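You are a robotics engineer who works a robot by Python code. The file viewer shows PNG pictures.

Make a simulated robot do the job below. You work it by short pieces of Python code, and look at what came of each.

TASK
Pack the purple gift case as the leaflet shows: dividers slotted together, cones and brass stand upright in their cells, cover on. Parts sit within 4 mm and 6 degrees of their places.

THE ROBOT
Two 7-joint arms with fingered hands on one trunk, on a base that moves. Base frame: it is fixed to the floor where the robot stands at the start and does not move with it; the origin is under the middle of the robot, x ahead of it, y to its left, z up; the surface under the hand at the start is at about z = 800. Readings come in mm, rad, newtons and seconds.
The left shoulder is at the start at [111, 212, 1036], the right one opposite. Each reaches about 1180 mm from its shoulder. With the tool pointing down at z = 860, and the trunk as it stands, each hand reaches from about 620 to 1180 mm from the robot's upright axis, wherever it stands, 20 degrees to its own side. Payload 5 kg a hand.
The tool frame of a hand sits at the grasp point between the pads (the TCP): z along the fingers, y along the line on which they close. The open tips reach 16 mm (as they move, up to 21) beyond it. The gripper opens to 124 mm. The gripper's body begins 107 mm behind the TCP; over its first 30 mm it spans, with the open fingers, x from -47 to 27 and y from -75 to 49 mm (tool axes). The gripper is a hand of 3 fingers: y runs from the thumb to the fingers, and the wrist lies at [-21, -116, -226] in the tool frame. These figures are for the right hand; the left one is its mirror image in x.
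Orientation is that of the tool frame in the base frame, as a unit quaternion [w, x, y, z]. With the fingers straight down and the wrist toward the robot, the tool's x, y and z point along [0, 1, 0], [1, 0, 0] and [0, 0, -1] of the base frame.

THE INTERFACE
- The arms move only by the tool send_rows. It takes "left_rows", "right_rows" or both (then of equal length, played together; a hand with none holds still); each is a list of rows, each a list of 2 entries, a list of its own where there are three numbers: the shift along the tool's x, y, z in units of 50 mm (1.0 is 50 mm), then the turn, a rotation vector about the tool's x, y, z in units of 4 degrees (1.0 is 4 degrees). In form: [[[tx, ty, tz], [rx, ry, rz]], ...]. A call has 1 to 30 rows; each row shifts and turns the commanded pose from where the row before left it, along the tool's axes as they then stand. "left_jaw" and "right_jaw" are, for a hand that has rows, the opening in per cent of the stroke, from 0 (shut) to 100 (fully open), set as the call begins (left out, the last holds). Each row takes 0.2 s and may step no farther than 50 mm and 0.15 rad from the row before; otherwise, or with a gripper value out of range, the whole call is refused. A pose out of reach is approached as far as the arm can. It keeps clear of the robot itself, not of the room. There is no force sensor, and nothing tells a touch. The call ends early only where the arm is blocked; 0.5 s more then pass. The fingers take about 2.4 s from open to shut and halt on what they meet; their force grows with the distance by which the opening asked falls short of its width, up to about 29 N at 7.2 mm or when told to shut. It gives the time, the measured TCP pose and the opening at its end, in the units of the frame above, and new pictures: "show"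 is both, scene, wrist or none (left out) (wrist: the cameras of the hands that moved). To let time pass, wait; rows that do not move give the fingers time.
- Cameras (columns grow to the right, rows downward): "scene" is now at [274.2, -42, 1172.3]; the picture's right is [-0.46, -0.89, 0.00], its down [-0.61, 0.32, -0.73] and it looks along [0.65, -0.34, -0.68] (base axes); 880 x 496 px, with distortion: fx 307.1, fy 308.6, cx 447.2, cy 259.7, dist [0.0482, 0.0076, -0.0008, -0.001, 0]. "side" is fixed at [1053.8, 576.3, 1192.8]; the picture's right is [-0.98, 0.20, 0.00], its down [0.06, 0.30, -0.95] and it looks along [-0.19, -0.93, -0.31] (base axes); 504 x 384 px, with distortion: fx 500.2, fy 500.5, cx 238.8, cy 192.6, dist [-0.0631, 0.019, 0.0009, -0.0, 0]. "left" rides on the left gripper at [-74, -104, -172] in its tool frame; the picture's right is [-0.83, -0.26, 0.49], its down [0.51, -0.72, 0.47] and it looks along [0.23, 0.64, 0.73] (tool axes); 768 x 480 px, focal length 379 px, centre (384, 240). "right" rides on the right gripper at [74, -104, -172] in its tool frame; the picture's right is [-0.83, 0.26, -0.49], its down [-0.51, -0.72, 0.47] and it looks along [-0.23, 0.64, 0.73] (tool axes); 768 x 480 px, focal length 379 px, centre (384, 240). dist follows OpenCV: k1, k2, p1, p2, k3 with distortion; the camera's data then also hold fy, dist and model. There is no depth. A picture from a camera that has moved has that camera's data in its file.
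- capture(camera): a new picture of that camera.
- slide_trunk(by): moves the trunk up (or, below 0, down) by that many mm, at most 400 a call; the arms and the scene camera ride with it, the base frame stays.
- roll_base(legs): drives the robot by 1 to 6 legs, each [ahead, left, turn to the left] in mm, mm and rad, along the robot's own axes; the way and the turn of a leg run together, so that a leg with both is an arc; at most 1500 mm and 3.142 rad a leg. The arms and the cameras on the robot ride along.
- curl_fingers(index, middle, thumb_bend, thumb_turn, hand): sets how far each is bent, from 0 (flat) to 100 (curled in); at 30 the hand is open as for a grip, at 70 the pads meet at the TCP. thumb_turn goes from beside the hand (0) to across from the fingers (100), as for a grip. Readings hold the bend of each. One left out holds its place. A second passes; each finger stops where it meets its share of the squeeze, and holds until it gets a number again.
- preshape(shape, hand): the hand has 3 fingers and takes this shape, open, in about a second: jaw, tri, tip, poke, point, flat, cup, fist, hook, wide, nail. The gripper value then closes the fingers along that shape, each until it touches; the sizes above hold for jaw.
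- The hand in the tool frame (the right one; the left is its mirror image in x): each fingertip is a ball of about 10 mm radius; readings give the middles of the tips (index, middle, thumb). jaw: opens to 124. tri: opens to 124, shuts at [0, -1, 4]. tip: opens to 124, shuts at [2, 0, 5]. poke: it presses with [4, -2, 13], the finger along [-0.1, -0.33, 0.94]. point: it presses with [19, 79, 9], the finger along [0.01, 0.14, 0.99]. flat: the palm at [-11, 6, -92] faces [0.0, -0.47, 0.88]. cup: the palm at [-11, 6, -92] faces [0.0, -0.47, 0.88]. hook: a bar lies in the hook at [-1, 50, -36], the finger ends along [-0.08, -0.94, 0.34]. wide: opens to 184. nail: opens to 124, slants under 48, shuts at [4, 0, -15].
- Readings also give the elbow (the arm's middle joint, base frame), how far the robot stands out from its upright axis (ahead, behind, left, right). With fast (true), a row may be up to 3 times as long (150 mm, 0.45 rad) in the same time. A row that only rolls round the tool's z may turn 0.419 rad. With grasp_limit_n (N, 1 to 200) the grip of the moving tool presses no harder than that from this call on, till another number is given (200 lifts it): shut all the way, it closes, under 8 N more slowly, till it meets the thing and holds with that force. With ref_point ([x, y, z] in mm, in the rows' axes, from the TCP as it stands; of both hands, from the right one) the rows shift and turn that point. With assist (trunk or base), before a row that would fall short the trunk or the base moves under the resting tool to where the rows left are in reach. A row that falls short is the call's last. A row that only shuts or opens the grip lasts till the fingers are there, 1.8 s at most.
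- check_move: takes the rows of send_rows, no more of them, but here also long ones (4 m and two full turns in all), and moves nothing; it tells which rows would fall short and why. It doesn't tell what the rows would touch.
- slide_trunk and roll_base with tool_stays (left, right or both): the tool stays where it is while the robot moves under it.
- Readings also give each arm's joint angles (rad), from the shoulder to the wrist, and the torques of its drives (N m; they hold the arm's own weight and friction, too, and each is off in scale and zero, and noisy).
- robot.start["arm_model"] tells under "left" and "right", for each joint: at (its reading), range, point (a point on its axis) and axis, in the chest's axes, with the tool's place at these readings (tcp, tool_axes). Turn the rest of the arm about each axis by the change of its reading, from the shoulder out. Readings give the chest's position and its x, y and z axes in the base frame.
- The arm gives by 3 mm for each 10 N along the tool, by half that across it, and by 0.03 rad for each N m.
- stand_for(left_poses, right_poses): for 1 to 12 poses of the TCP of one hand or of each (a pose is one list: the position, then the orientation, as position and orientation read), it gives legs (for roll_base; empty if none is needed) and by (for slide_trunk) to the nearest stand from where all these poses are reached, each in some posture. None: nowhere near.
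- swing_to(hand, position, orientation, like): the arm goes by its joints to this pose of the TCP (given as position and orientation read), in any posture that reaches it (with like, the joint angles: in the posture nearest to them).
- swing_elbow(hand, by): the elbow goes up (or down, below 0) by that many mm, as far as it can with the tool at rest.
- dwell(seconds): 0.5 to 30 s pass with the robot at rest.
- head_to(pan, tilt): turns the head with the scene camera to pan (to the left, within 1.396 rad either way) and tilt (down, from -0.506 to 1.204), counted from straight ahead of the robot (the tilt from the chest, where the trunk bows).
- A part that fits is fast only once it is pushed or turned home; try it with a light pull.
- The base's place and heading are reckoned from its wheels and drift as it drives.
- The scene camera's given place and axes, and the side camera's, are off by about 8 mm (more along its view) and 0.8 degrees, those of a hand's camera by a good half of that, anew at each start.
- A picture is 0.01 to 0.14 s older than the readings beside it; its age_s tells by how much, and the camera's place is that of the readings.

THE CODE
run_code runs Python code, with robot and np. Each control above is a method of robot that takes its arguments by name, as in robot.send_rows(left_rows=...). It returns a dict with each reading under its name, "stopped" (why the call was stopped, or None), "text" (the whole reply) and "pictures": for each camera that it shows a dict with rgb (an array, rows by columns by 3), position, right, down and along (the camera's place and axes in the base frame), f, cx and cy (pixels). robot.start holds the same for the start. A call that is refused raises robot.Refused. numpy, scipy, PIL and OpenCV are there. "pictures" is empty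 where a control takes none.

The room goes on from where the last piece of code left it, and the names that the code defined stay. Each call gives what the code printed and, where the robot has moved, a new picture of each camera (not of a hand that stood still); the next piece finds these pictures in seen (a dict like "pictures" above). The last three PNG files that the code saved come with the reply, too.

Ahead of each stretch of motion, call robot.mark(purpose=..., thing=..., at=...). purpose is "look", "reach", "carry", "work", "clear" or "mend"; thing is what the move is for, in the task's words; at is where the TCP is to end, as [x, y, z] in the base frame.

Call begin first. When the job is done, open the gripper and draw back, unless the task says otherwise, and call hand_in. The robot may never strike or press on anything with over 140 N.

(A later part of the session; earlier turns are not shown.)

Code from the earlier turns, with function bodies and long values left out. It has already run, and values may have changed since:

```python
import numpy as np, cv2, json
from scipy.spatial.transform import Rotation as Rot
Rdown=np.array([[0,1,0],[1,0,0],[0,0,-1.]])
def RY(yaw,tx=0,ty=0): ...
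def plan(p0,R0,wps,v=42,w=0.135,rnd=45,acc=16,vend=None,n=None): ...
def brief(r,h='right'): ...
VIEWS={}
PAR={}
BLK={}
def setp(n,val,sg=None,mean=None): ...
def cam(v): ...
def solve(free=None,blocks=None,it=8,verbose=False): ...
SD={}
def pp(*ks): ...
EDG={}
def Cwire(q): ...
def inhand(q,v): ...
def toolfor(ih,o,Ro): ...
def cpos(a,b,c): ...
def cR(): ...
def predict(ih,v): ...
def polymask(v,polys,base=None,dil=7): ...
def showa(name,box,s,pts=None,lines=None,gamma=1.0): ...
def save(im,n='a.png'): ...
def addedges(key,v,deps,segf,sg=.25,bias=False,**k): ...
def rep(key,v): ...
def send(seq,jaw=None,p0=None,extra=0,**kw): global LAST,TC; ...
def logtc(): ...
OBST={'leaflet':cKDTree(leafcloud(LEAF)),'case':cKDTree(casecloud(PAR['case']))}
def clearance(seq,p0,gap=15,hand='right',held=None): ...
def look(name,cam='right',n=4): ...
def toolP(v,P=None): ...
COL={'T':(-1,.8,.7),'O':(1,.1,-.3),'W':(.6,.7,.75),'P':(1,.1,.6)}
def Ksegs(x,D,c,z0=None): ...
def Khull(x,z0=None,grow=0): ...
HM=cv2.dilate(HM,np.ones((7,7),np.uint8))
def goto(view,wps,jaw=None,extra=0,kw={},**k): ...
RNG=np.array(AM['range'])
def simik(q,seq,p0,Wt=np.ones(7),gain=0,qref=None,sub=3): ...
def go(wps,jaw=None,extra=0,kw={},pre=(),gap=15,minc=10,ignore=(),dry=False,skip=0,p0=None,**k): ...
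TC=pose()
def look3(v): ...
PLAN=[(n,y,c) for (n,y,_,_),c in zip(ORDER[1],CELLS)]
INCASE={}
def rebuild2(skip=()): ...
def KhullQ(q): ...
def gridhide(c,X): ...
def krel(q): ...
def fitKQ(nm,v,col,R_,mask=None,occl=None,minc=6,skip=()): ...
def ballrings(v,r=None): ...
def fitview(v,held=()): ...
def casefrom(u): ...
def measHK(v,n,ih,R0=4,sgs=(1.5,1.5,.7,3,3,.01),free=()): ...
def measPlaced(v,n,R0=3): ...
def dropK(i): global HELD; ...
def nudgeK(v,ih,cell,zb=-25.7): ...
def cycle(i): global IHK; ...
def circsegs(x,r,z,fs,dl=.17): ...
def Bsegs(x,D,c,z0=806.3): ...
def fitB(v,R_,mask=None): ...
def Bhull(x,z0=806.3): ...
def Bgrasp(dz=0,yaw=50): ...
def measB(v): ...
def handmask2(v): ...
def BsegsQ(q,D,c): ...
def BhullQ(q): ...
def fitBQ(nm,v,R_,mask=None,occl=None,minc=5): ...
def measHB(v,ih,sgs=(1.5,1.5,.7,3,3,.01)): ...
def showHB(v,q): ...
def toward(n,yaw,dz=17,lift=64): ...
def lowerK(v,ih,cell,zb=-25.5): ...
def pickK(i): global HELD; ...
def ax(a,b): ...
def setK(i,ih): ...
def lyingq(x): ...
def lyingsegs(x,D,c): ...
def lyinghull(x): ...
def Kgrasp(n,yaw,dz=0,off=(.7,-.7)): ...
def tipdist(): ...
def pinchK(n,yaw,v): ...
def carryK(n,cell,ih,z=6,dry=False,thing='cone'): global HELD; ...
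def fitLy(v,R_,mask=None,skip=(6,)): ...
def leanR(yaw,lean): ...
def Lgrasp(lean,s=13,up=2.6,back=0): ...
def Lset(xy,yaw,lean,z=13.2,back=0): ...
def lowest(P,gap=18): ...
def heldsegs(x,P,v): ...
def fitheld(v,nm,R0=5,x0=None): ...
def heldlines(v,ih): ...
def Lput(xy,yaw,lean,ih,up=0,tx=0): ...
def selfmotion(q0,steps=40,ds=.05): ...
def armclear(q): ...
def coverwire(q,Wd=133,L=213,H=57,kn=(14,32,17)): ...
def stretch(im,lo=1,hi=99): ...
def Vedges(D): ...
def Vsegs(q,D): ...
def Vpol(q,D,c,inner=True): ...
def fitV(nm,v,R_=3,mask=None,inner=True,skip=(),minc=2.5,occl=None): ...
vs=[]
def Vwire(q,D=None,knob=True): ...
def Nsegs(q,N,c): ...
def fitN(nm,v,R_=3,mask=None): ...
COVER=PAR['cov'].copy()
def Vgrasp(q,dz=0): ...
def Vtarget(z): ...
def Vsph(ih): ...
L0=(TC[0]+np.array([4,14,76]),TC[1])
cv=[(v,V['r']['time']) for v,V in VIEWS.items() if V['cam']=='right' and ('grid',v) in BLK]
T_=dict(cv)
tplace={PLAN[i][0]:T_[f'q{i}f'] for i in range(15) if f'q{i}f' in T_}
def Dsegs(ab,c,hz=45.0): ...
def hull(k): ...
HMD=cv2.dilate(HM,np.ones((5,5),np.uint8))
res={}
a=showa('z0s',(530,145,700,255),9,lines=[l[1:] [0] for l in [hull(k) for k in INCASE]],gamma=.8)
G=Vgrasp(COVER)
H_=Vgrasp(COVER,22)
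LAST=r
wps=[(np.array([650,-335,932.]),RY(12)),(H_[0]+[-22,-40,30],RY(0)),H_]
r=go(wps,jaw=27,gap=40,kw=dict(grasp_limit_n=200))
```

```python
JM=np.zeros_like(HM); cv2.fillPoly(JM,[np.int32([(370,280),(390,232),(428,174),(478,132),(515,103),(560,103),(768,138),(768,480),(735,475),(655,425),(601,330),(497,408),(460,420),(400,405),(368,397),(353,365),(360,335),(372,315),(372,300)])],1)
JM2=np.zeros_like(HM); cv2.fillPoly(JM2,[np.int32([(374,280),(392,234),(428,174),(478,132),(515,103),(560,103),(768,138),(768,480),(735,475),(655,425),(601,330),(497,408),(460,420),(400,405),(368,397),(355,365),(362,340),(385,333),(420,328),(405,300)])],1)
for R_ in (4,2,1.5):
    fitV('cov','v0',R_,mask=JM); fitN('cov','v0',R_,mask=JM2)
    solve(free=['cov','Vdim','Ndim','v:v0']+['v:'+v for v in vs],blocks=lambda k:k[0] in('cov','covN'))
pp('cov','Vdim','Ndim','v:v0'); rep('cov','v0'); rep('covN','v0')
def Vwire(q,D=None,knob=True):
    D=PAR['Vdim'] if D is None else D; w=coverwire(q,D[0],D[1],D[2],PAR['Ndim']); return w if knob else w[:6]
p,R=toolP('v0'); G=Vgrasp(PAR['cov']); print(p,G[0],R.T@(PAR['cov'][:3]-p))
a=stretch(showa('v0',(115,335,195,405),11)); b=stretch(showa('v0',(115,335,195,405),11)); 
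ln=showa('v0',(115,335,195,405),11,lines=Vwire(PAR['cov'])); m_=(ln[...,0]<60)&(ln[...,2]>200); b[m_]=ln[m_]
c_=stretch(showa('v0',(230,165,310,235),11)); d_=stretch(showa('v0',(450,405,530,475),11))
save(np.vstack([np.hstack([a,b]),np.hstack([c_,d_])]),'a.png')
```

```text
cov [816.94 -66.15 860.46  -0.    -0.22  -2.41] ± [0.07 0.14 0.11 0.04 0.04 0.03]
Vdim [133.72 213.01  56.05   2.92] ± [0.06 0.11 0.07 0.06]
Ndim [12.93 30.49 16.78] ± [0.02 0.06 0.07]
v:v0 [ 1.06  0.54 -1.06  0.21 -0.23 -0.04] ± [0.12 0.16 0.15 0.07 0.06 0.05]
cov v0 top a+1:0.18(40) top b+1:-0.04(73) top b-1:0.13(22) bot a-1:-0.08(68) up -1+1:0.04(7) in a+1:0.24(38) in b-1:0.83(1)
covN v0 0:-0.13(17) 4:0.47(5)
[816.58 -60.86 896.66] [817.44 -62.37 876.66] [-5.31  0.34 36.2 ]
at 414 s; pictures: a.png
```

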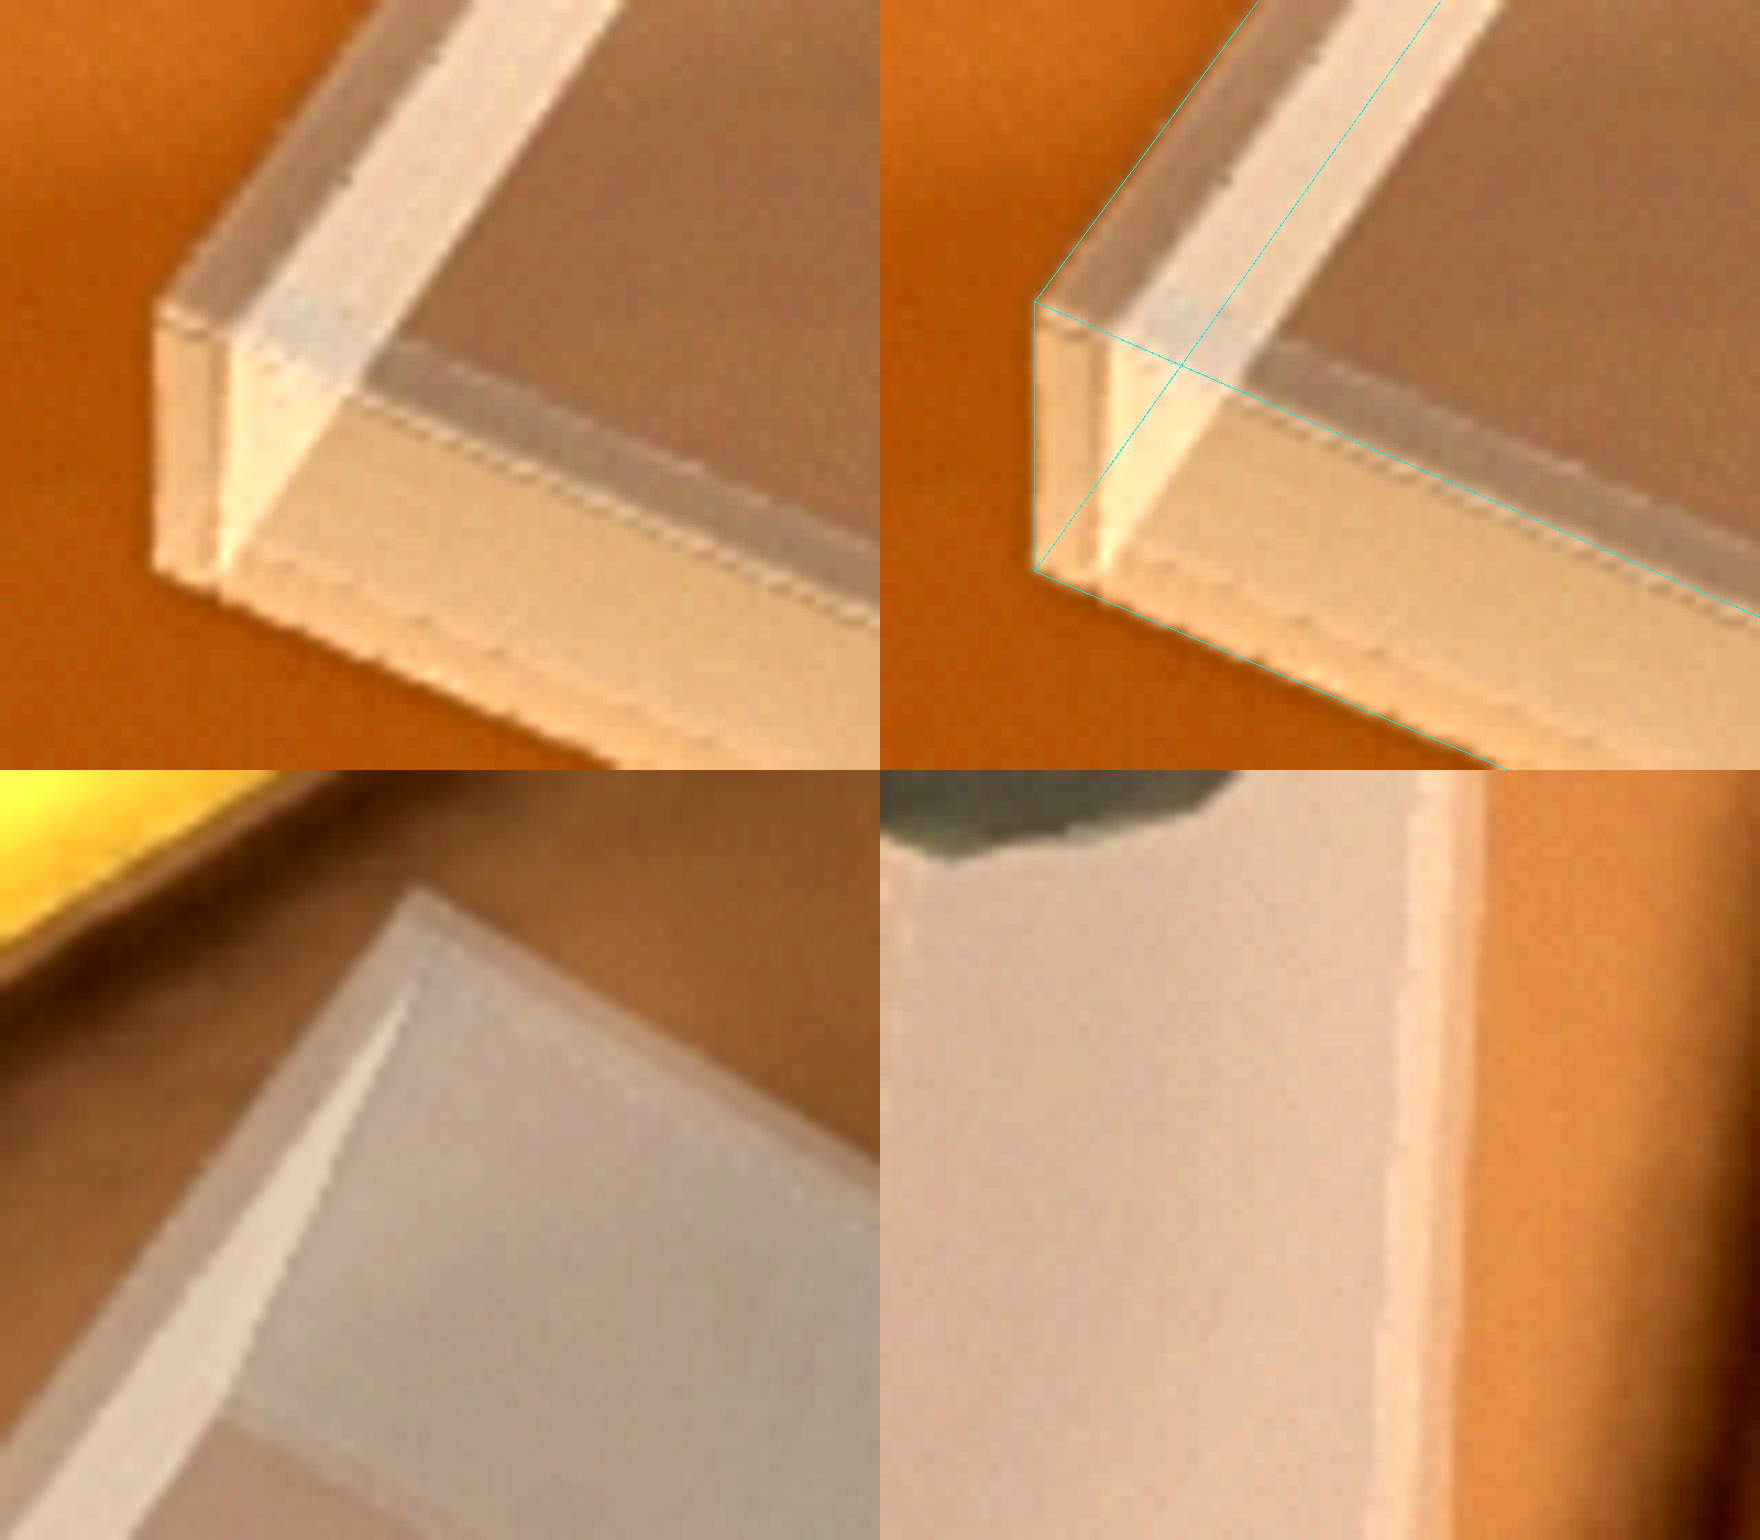

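```python
G=Vgrasp(COVER)
r=goto('v0',[G],jaw=20,v=14,acc=8)
def measV(v,nm='cov',free=()):
    for R_ in (5,2,1.5):
        fitV(nm,v,R_,mask=JM); fitN(nm,v,min(R_,3),mask=JM2)
        solve(free=['v:'+v,*free],blocks=lambda k:k[0] in(nm,nm+'N') and k[1]==v)
    rep(nm,v); ih=inhand(PAR[nm],v); print('cover in tool',ih[0],np.degrees(Rot.from_matrix(ih[1]@Rdown).as_rotvec())); return ih
look('v1'); ih=measV('v1'); pp('v:v1')
assert abs(ih[0][0]+3.8)<1.6 and abs(ih[0][1]+.4)<3 and 14<ih[0][2]<18,ih[0]
r=send([TC],jaw=0,grasp_limit_n=22)
look3('v2'); setp('cov2',PAR['cov'],(2,2,.5,.3,.3,2)); ihV=measV('v2','cov2',free=['cov2']); pp('cov2','v:v2')
save(showa('v2',(0,0,768,480),2,lines=Vwire(PAR['cov2']),gamma=.7),'a.png')
```

```text
t 415.5 stop None p [817.7 -65.2 878.9] rpy [-0.    0.16 -2.27] gap 24.9 tips [[8.2, 20.9, 5.0], [-14.8, 22.1, 3.6], [0.6, -22.8, 3.2]] elbow [504.7, -477.1, 1114.7]
   reading-cmd [-0.51 -1.36  0.57] [ 0.06 -0.23  0.09]
cov v1 top a+1:0.36(41) top b+1:0.09(78) top b-1:0.13(26) bot a-1:-0.07(74) up -1+1:-0.10(8) in a+1:0.38(38) in b-1:-1.58(1)
cover in tool [-2.76 -0.58 16.24] [-0.52 -0.41  0.04]
v:v1 [ 0.98  0.37 -1.31  0.34  0.01  0.01] ± [0.07 0.05 0.06 0.05 0.06 0.04]
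t 417.0 stop None p [818.  -65.1 879.1] rpy [-0.    0.16 -2.27] gap 9.1 tips [[8.6, 12.2, 5.2], [-16.6, 13.0, 3.9], [-0.4, -15.6, 2.2]] elbow [504.7, -477.1, 1114.7]
   reading-cmd [-0.21 -1.26  0.77] [ 0.06 -0.23  0.09]
cov2 v2 top a+1:0.38(41) top b+1:0.06(78) top b-1:0.15(27) bot a-1:-0.00(73) up -1+1:-0.19(8) in a+1:0.31(36)
cover in tool [-2.49 -0.97 16.8 ] [-0.37 -0.46 -0.7 ]
cov2 [816.31 -66.69 861.06  -0.32  -0.14  -1.73] ± [0.53 0.53 0.37 0.14 0.14 0.16]
v:v2 [ 0.44 -0.47 -0.39  0.08 -0.03 -0.  ] ± [0.53 0.53 0.37 0.13 0.13 0.15]
at 417 s; pictures: scene, right, side, a.png
```

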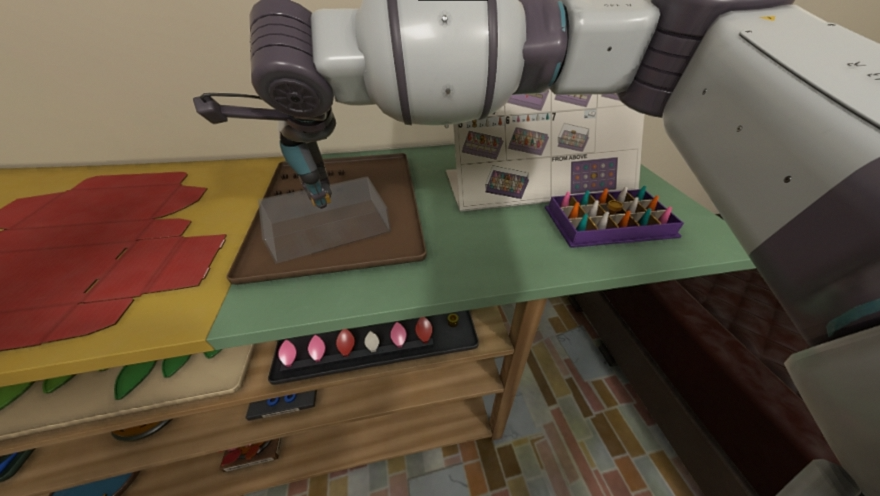

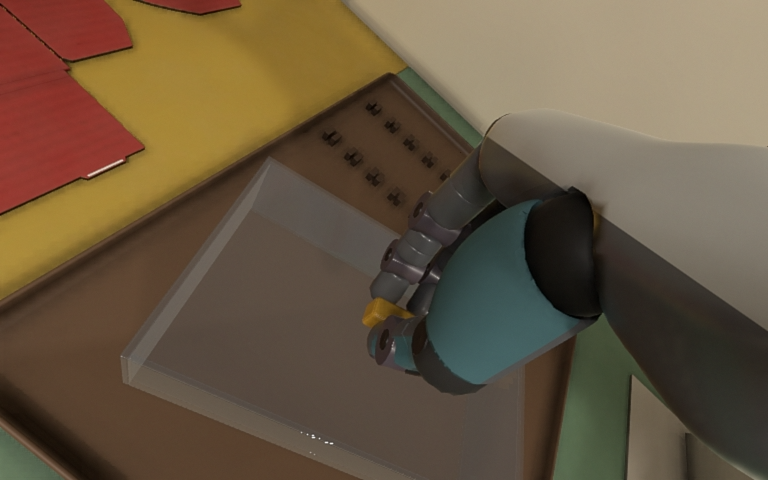

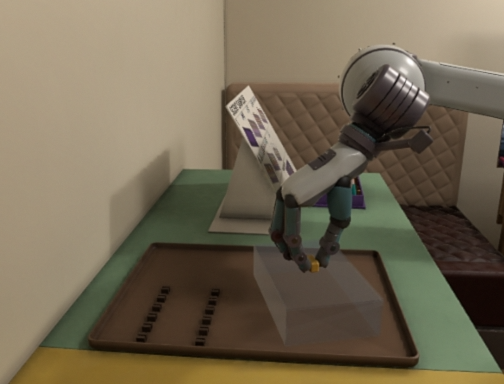

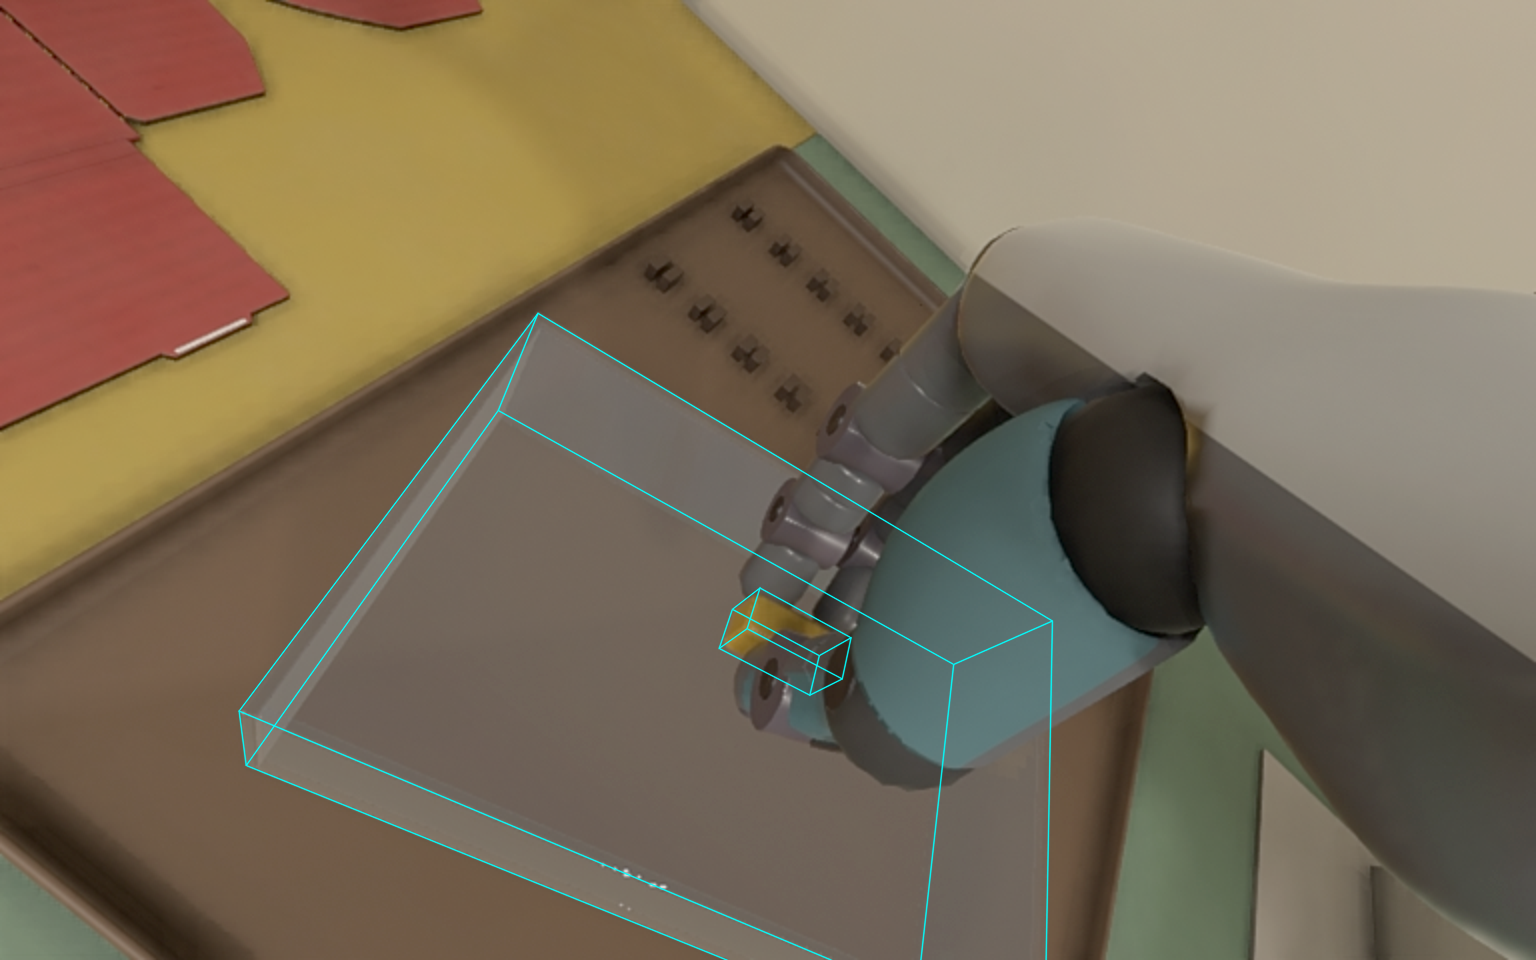

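```python
OBST.pop('cover',None)
HELD=Vsph(ihV)
T=toolfor(ihV,*Vtarget(42)); Tend=toolfor(ihV,*Vtarget(-27.5))
def Vpath(T):
    return [(np.array([660,-262,950.]),RY(-15)),(T[0]+cR()@np.array([-16,70,4.]),T[1]),T]
wps=[(np.r_[TC[0][:2],948.],TC[1])]+Vpath(T)
seq,q=go(wps,dry=True,gap=14,v=34,acc=9)
Q=simik(LAST['right_joint angles'],seq,TC,sub=1); print(np.round(np.minimum(Q-RNG[:,0],RNG[:,1]-Q).min(0),2))
c=clearance(seq,TC,14,held=HELD)
for k in c: print(k,c[k])
print(np.array([s[0] for s in seq]).round())
robot.mark(purpose='carry',thing='cover',at=[float(x) for x in Tend[0]])
r=send(seq[:3])
look3('v3'); setp('cov3',predict(ihV,'v3'),(2,2,2,3,3,2)); ihV3=measV('v3','cov3',free=['cov3']); pp('cov3')
save(showa('v3',(0,0,768,480),2,lines=Vwire(PAR['cov3']),gamma=.7),'a.png')
```

```text
rows 23 {'leaflet': 31, 'case': 42, 'packed': 22, 'wall': 262} 
 arm {'near': 'packed', 'clear': 183, 'margin': 0.22, 'err': 0.0, 'dq': 0.08, 'elbow_z': 1013, 'q': array([ 2.66,  1.76, -1.6 ,  2.14,  1.28, -1.45,  0.73])}
[0.31 0.81 0.89 0.22 1.58 0.46 1.64]
leaflet [157 158 159 153 128 101  72  43  31  34  46  55  60  62  64  65  65  64  61  57  53  51  50]
case [336 336 337 327 300 270 241 211 182 153 124  96  69  50  45  45  45  45  45  44  42  42  42]
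packed [355 355 356 346 317 287 258 227 198 169 141 110  78  49  27  25  25  25  24  24  22  24  29]
wall [262 262 262 263 271 286 301 315 330 345 359 369 375 377 379 381 380 379 376 373 369 367 366]
[[ 818.  -64.  883.]
 [ 818.  -64.  897.]
 [ 818.  -64.  919.]
 [ 808.  -77.  943.]
 [ 788. -102.  948.]
 [ 767. -128.  949.]
 [ 747. -154.  949.]
 [ 726. -179.  949.]
 [ 705. -205.  949.]
 [ 685. -231.  950.]
 [ 666. -259.  950.]
 [ 652. -288.  950.]
 [ 641. -320.  950.]
 [ 630. -351.  950.]
 [ 620. -382.  951.]
 [ 609. -414.  951.]
 [ 599. -445.  951.]
 [ 588. -477.  951.]
 [ 580. -508.  951.]
 [ 574. -538.  950.]
 [ 571. -560.  948.]
 [ 569. -573.  948.]
 [ 568. -578.  947.]]
t 418.2 stop None p [818.3 -63.  918.9] rpy [-0.    0.16 -2.27] gap 8.9 tips [[7.2, 11.8, 5.4], [-14.7, 14.0, 4.5], [-0.4, -15.6, 2.2]] elbow [500.6, -476.2, 1127.9]
   reading-cmd [0.22 0.99 0.07] [ 0.06 -0.23  0.09]
cov3 v3 top a+1:0.44(41) top b+1:0.05(78) top b-1:0.48(15) bot a-1:-0.07(70) up -1+1:-0.38(9) in a+1:0.41(39) in b-1:0.26(13)
cover in tool [-2.61 -1.37 17.28] [ 1.29 -0.17 -0.67]
cov3 [816.17 -67.2  901.45  -0.15   1.57  -1.74] ± [0.53 0.53 0.53 0.16 0.16 0.16]
at 418 s; pictures: scene, right, side, a.png
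```

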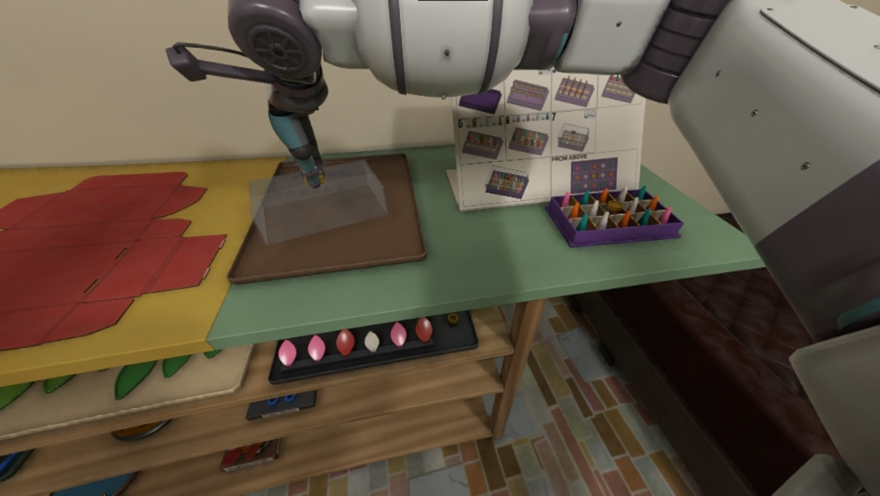

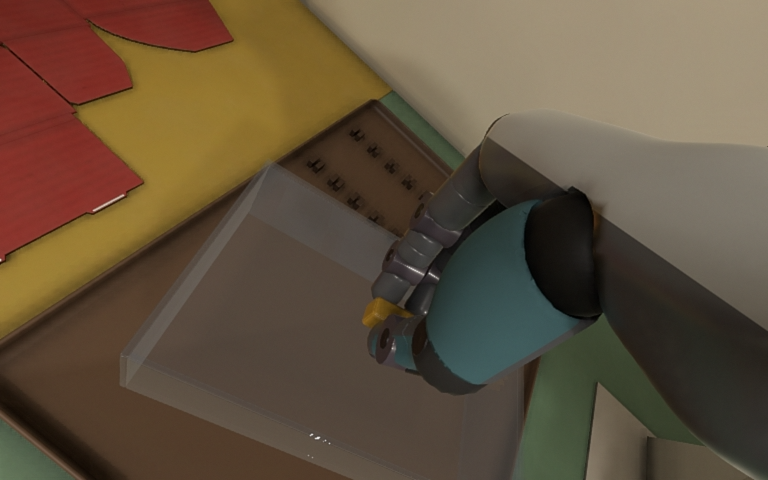

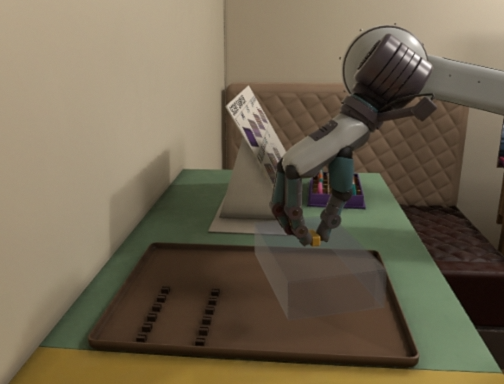

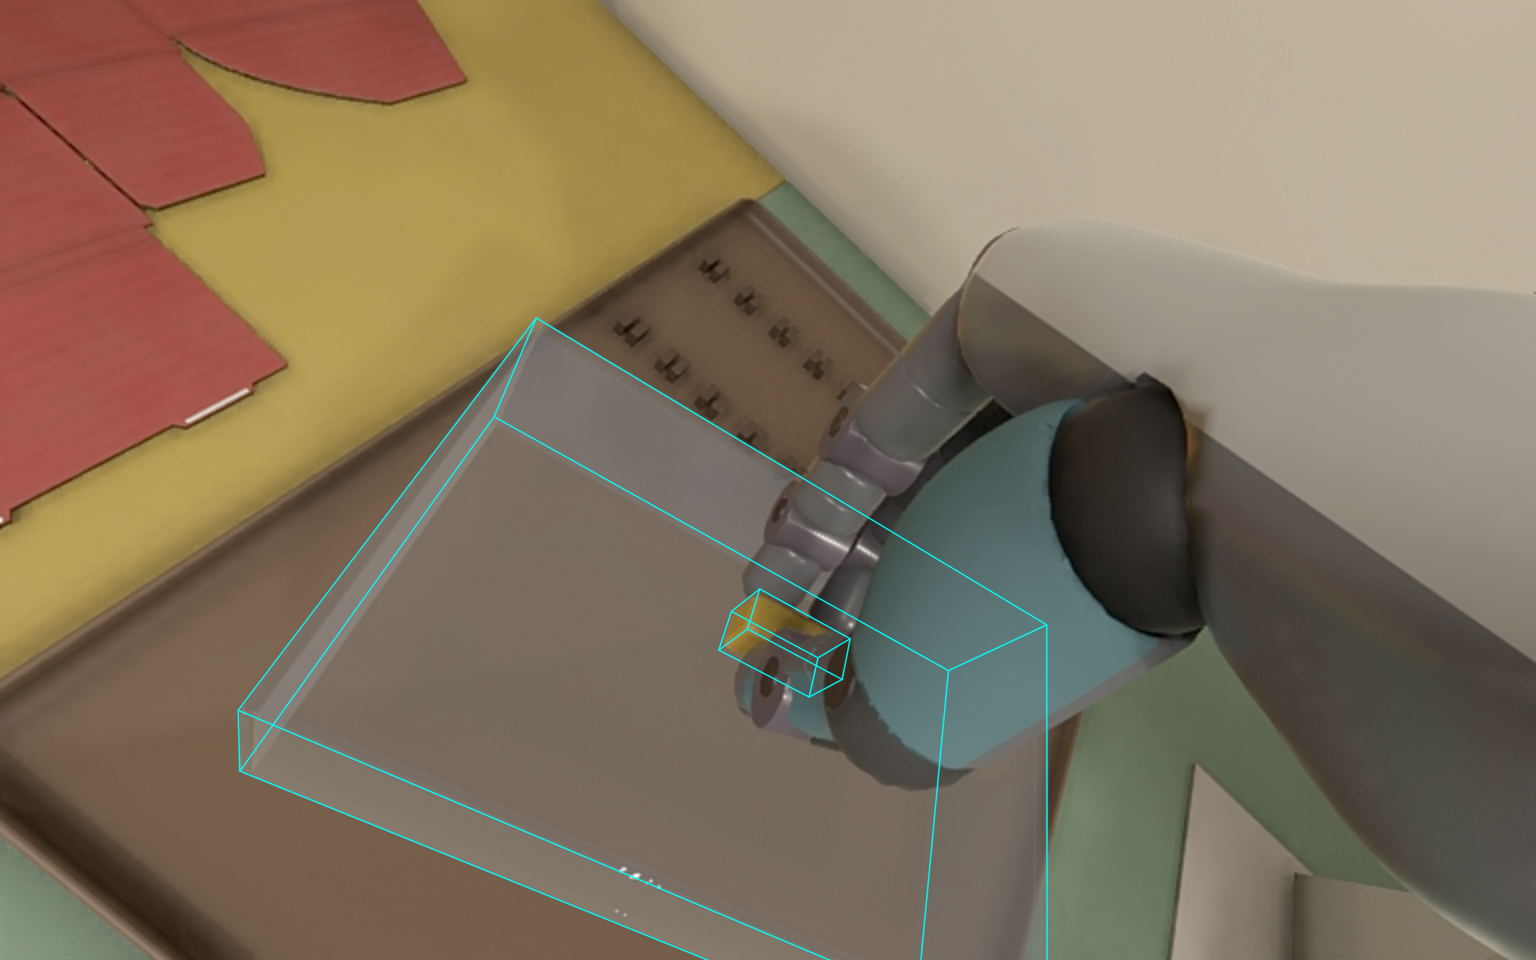

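```python
ihV=ihV3; HELD=Vsph(ihV); T=toolfor(ihV,*Vtarget(40))
wps=[(TC[0]+[-14,-12,34],TC[1]),(np.array([654,-250,960.]),RY(-15)),(T[0]+cR()@np.array([-14,70,8.]),T[1]),T]
seq,q=go(wps,dry=True,gap=14,v=32,acc=9)
c=clearance(seq,TC,14,held=HELD)
for k in c: print(k,c[k])
assert c['leaflet'].min()>38 and c['packed'].min()>18
r=go(wps,gap=14,v=32,acc=9); logtc()
look3('v4'); setp('cov4',predict(ihV,'v4'),(2,2,2,3,3,2))
save(showa('v4',(0,0,768,480),2,lines=Vwire(PAR['cov4'])+Cwire(PAR['case'])[:3],gamma=.7),'a.png')
```

```text
rows 23 {'leaflet': 43, 'case': 40, 'packed': 22, 'wall': 263} 
 arm {'near': 'packed', 'clear': 198, 'margin': 0.21, 'err': 0.0, 'dq': 0.07, 'elbow_z': 1012, 'q': array([ 2.64,  1.77, -1.59,  2.16,  1.26, -1.42,  0.74])}
leaflet [161 159 149 128 102  76  52  43  45  57  67  71  72  71  71  69  67  64  60  56  52  50  49]
case [337 333 321 298 270 243 217 190 165 140 113  88  66  53  50  49  49  48  46  44  41  40  40]
packed [356 352 339 314 287 260 232 206 181 155 126  97  68  43  30  29  29  28  26  25  22  23  28]
wall [263 265 269 278 293 308 322 337 352 367 378 383 384 385 385 383 381 378 375 372 369 367 366]
rows 23 {'leaflet': 43, 'case': 40, 'packed': 22, 'wall': 263} 
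 arm {'near': 'packed', 'clear': 198, 'margin': 0.21, 'err': 0.0, 'dq': 0.07, 'elbow_z': 1012, 'q': array([ 2.64,  1.77, -1.59,  2.16,  1.26, -1.42,  0.74])}
t 423.0 stop None p [ 567.5 -578.5  944.9] rpy [ -0.02  -1.65 -21.28] gap 8.8 tips [[7.2, 11.8, 5.4], [-14.4, 13.7, 4.3], [-0.4, -15.6, 2.2]] elbow [53.3, -687.4, 1017.7]
   reading-cmd [-0.9  -0.45 -0.89] [-0.32 -0.27  0.03]
   q [2.555, 1.777, -1.513, 2.164, 1.264, -1.407, 0.74]
at 423 s; pictures: scene, right, side, a.png
```

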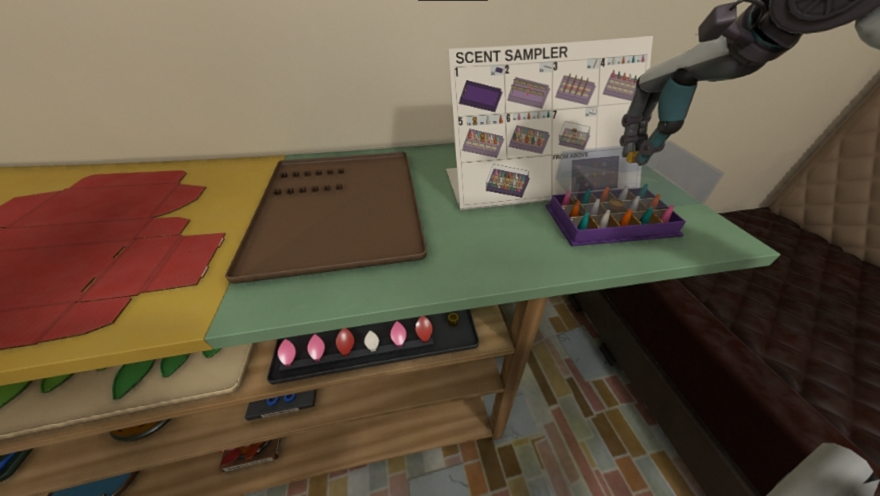

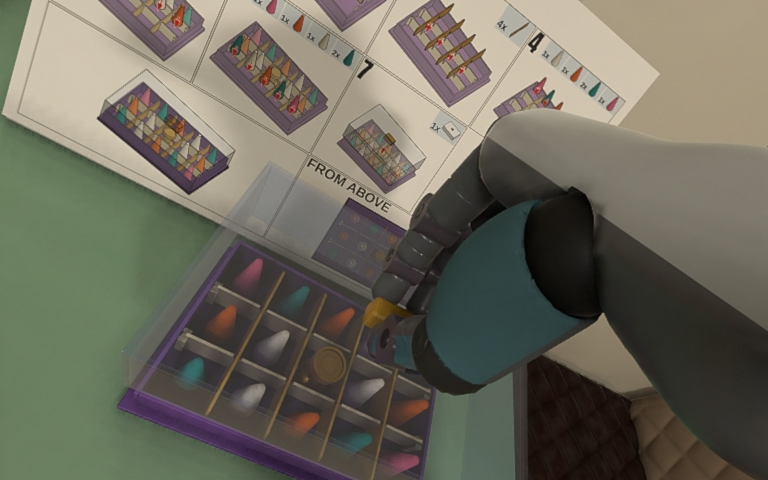

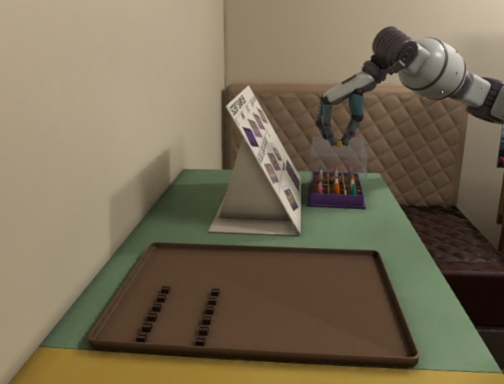

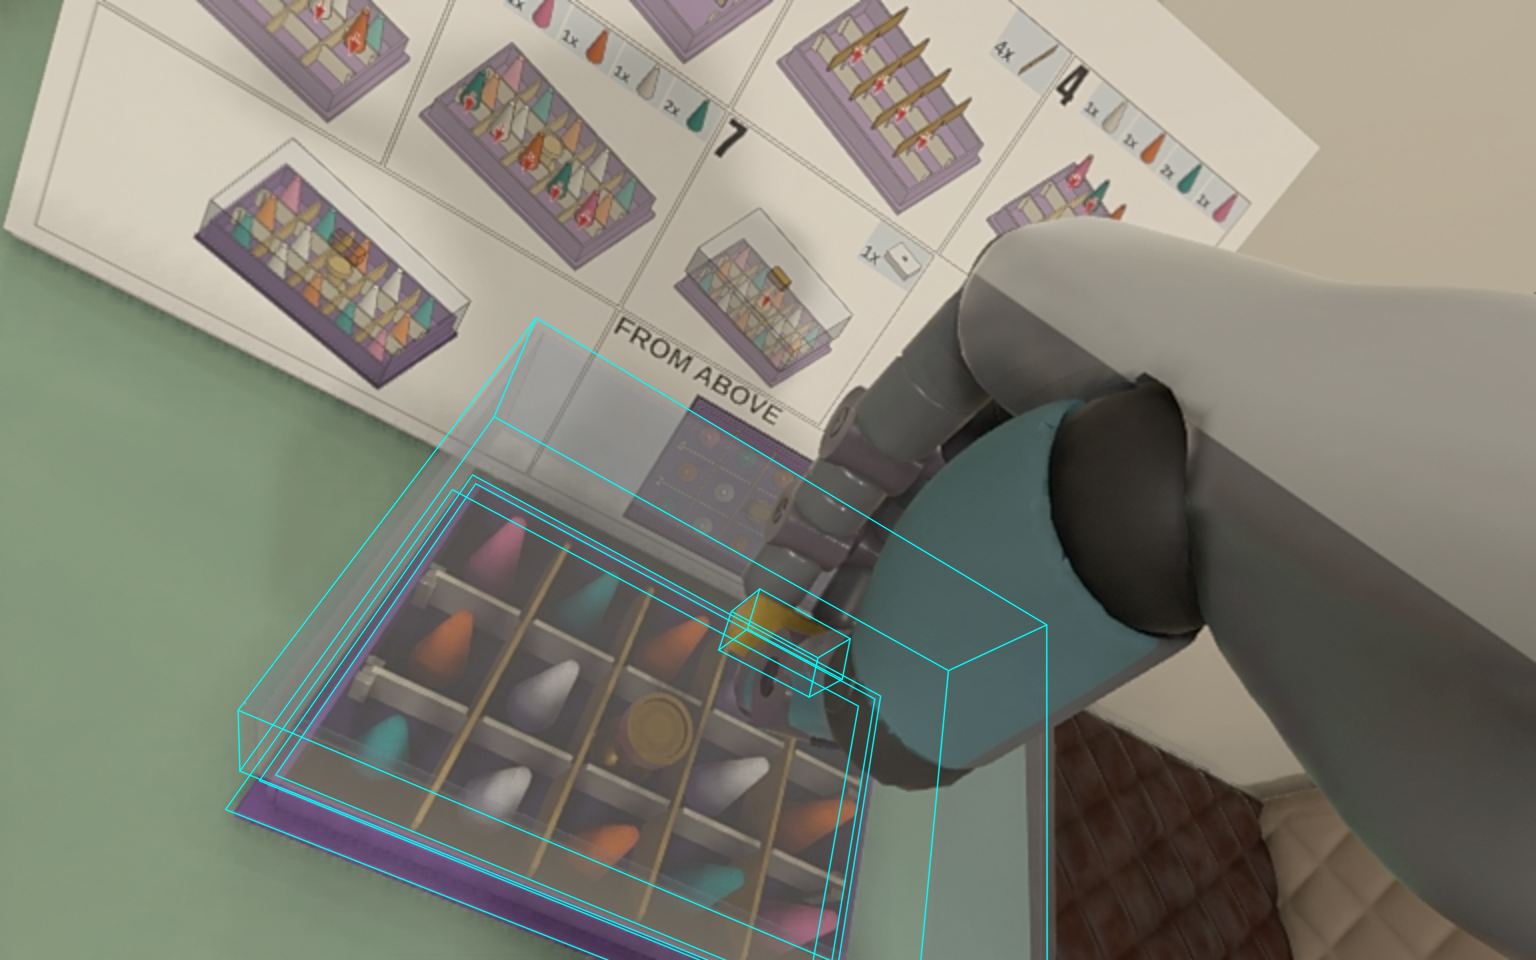

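```python
img=VIEWS['v4']['p']['rgb']
for nm,(x,y) in dict(green=(150,280),cov_green=(160,308),leaf=(290,165),cov_leaf=(285,185),sofa=(535,420),cov_sofa=(524,420),cov_sofa2=(517,420),purple=(160,420),cov_purple=(160,396)).items(): print(nm,img[y-1:y+2,x-1:x+2].reshape(-1,3).mean(0))
save(stretch(showa('v4',(100,320,220,440),10)),'a.png'); save(stretch(showa('v4',(190,150,310,270),10)),'b.png'); save(stretch(showa('v4',(410,360,550,480),9)),'c.png')
```

```text
green [ 88.78 105.22  78.78]
cov_green [86.22 98.33 86.22]
leaf [155.56 146.44 128.78]
cov_leaf [128.22 127.11 125.  ]
sofa [24.33 14.    9.56]
cov_sofa [52.89 48.33 44.  ]
cov_sofa2 [57.33 52.78 49.67]
purple [68.78 44.44 83.56]
cov_purple [78.67 70.56 67.56]
at 423 s; pictures: a.png, b.png, c.png
```

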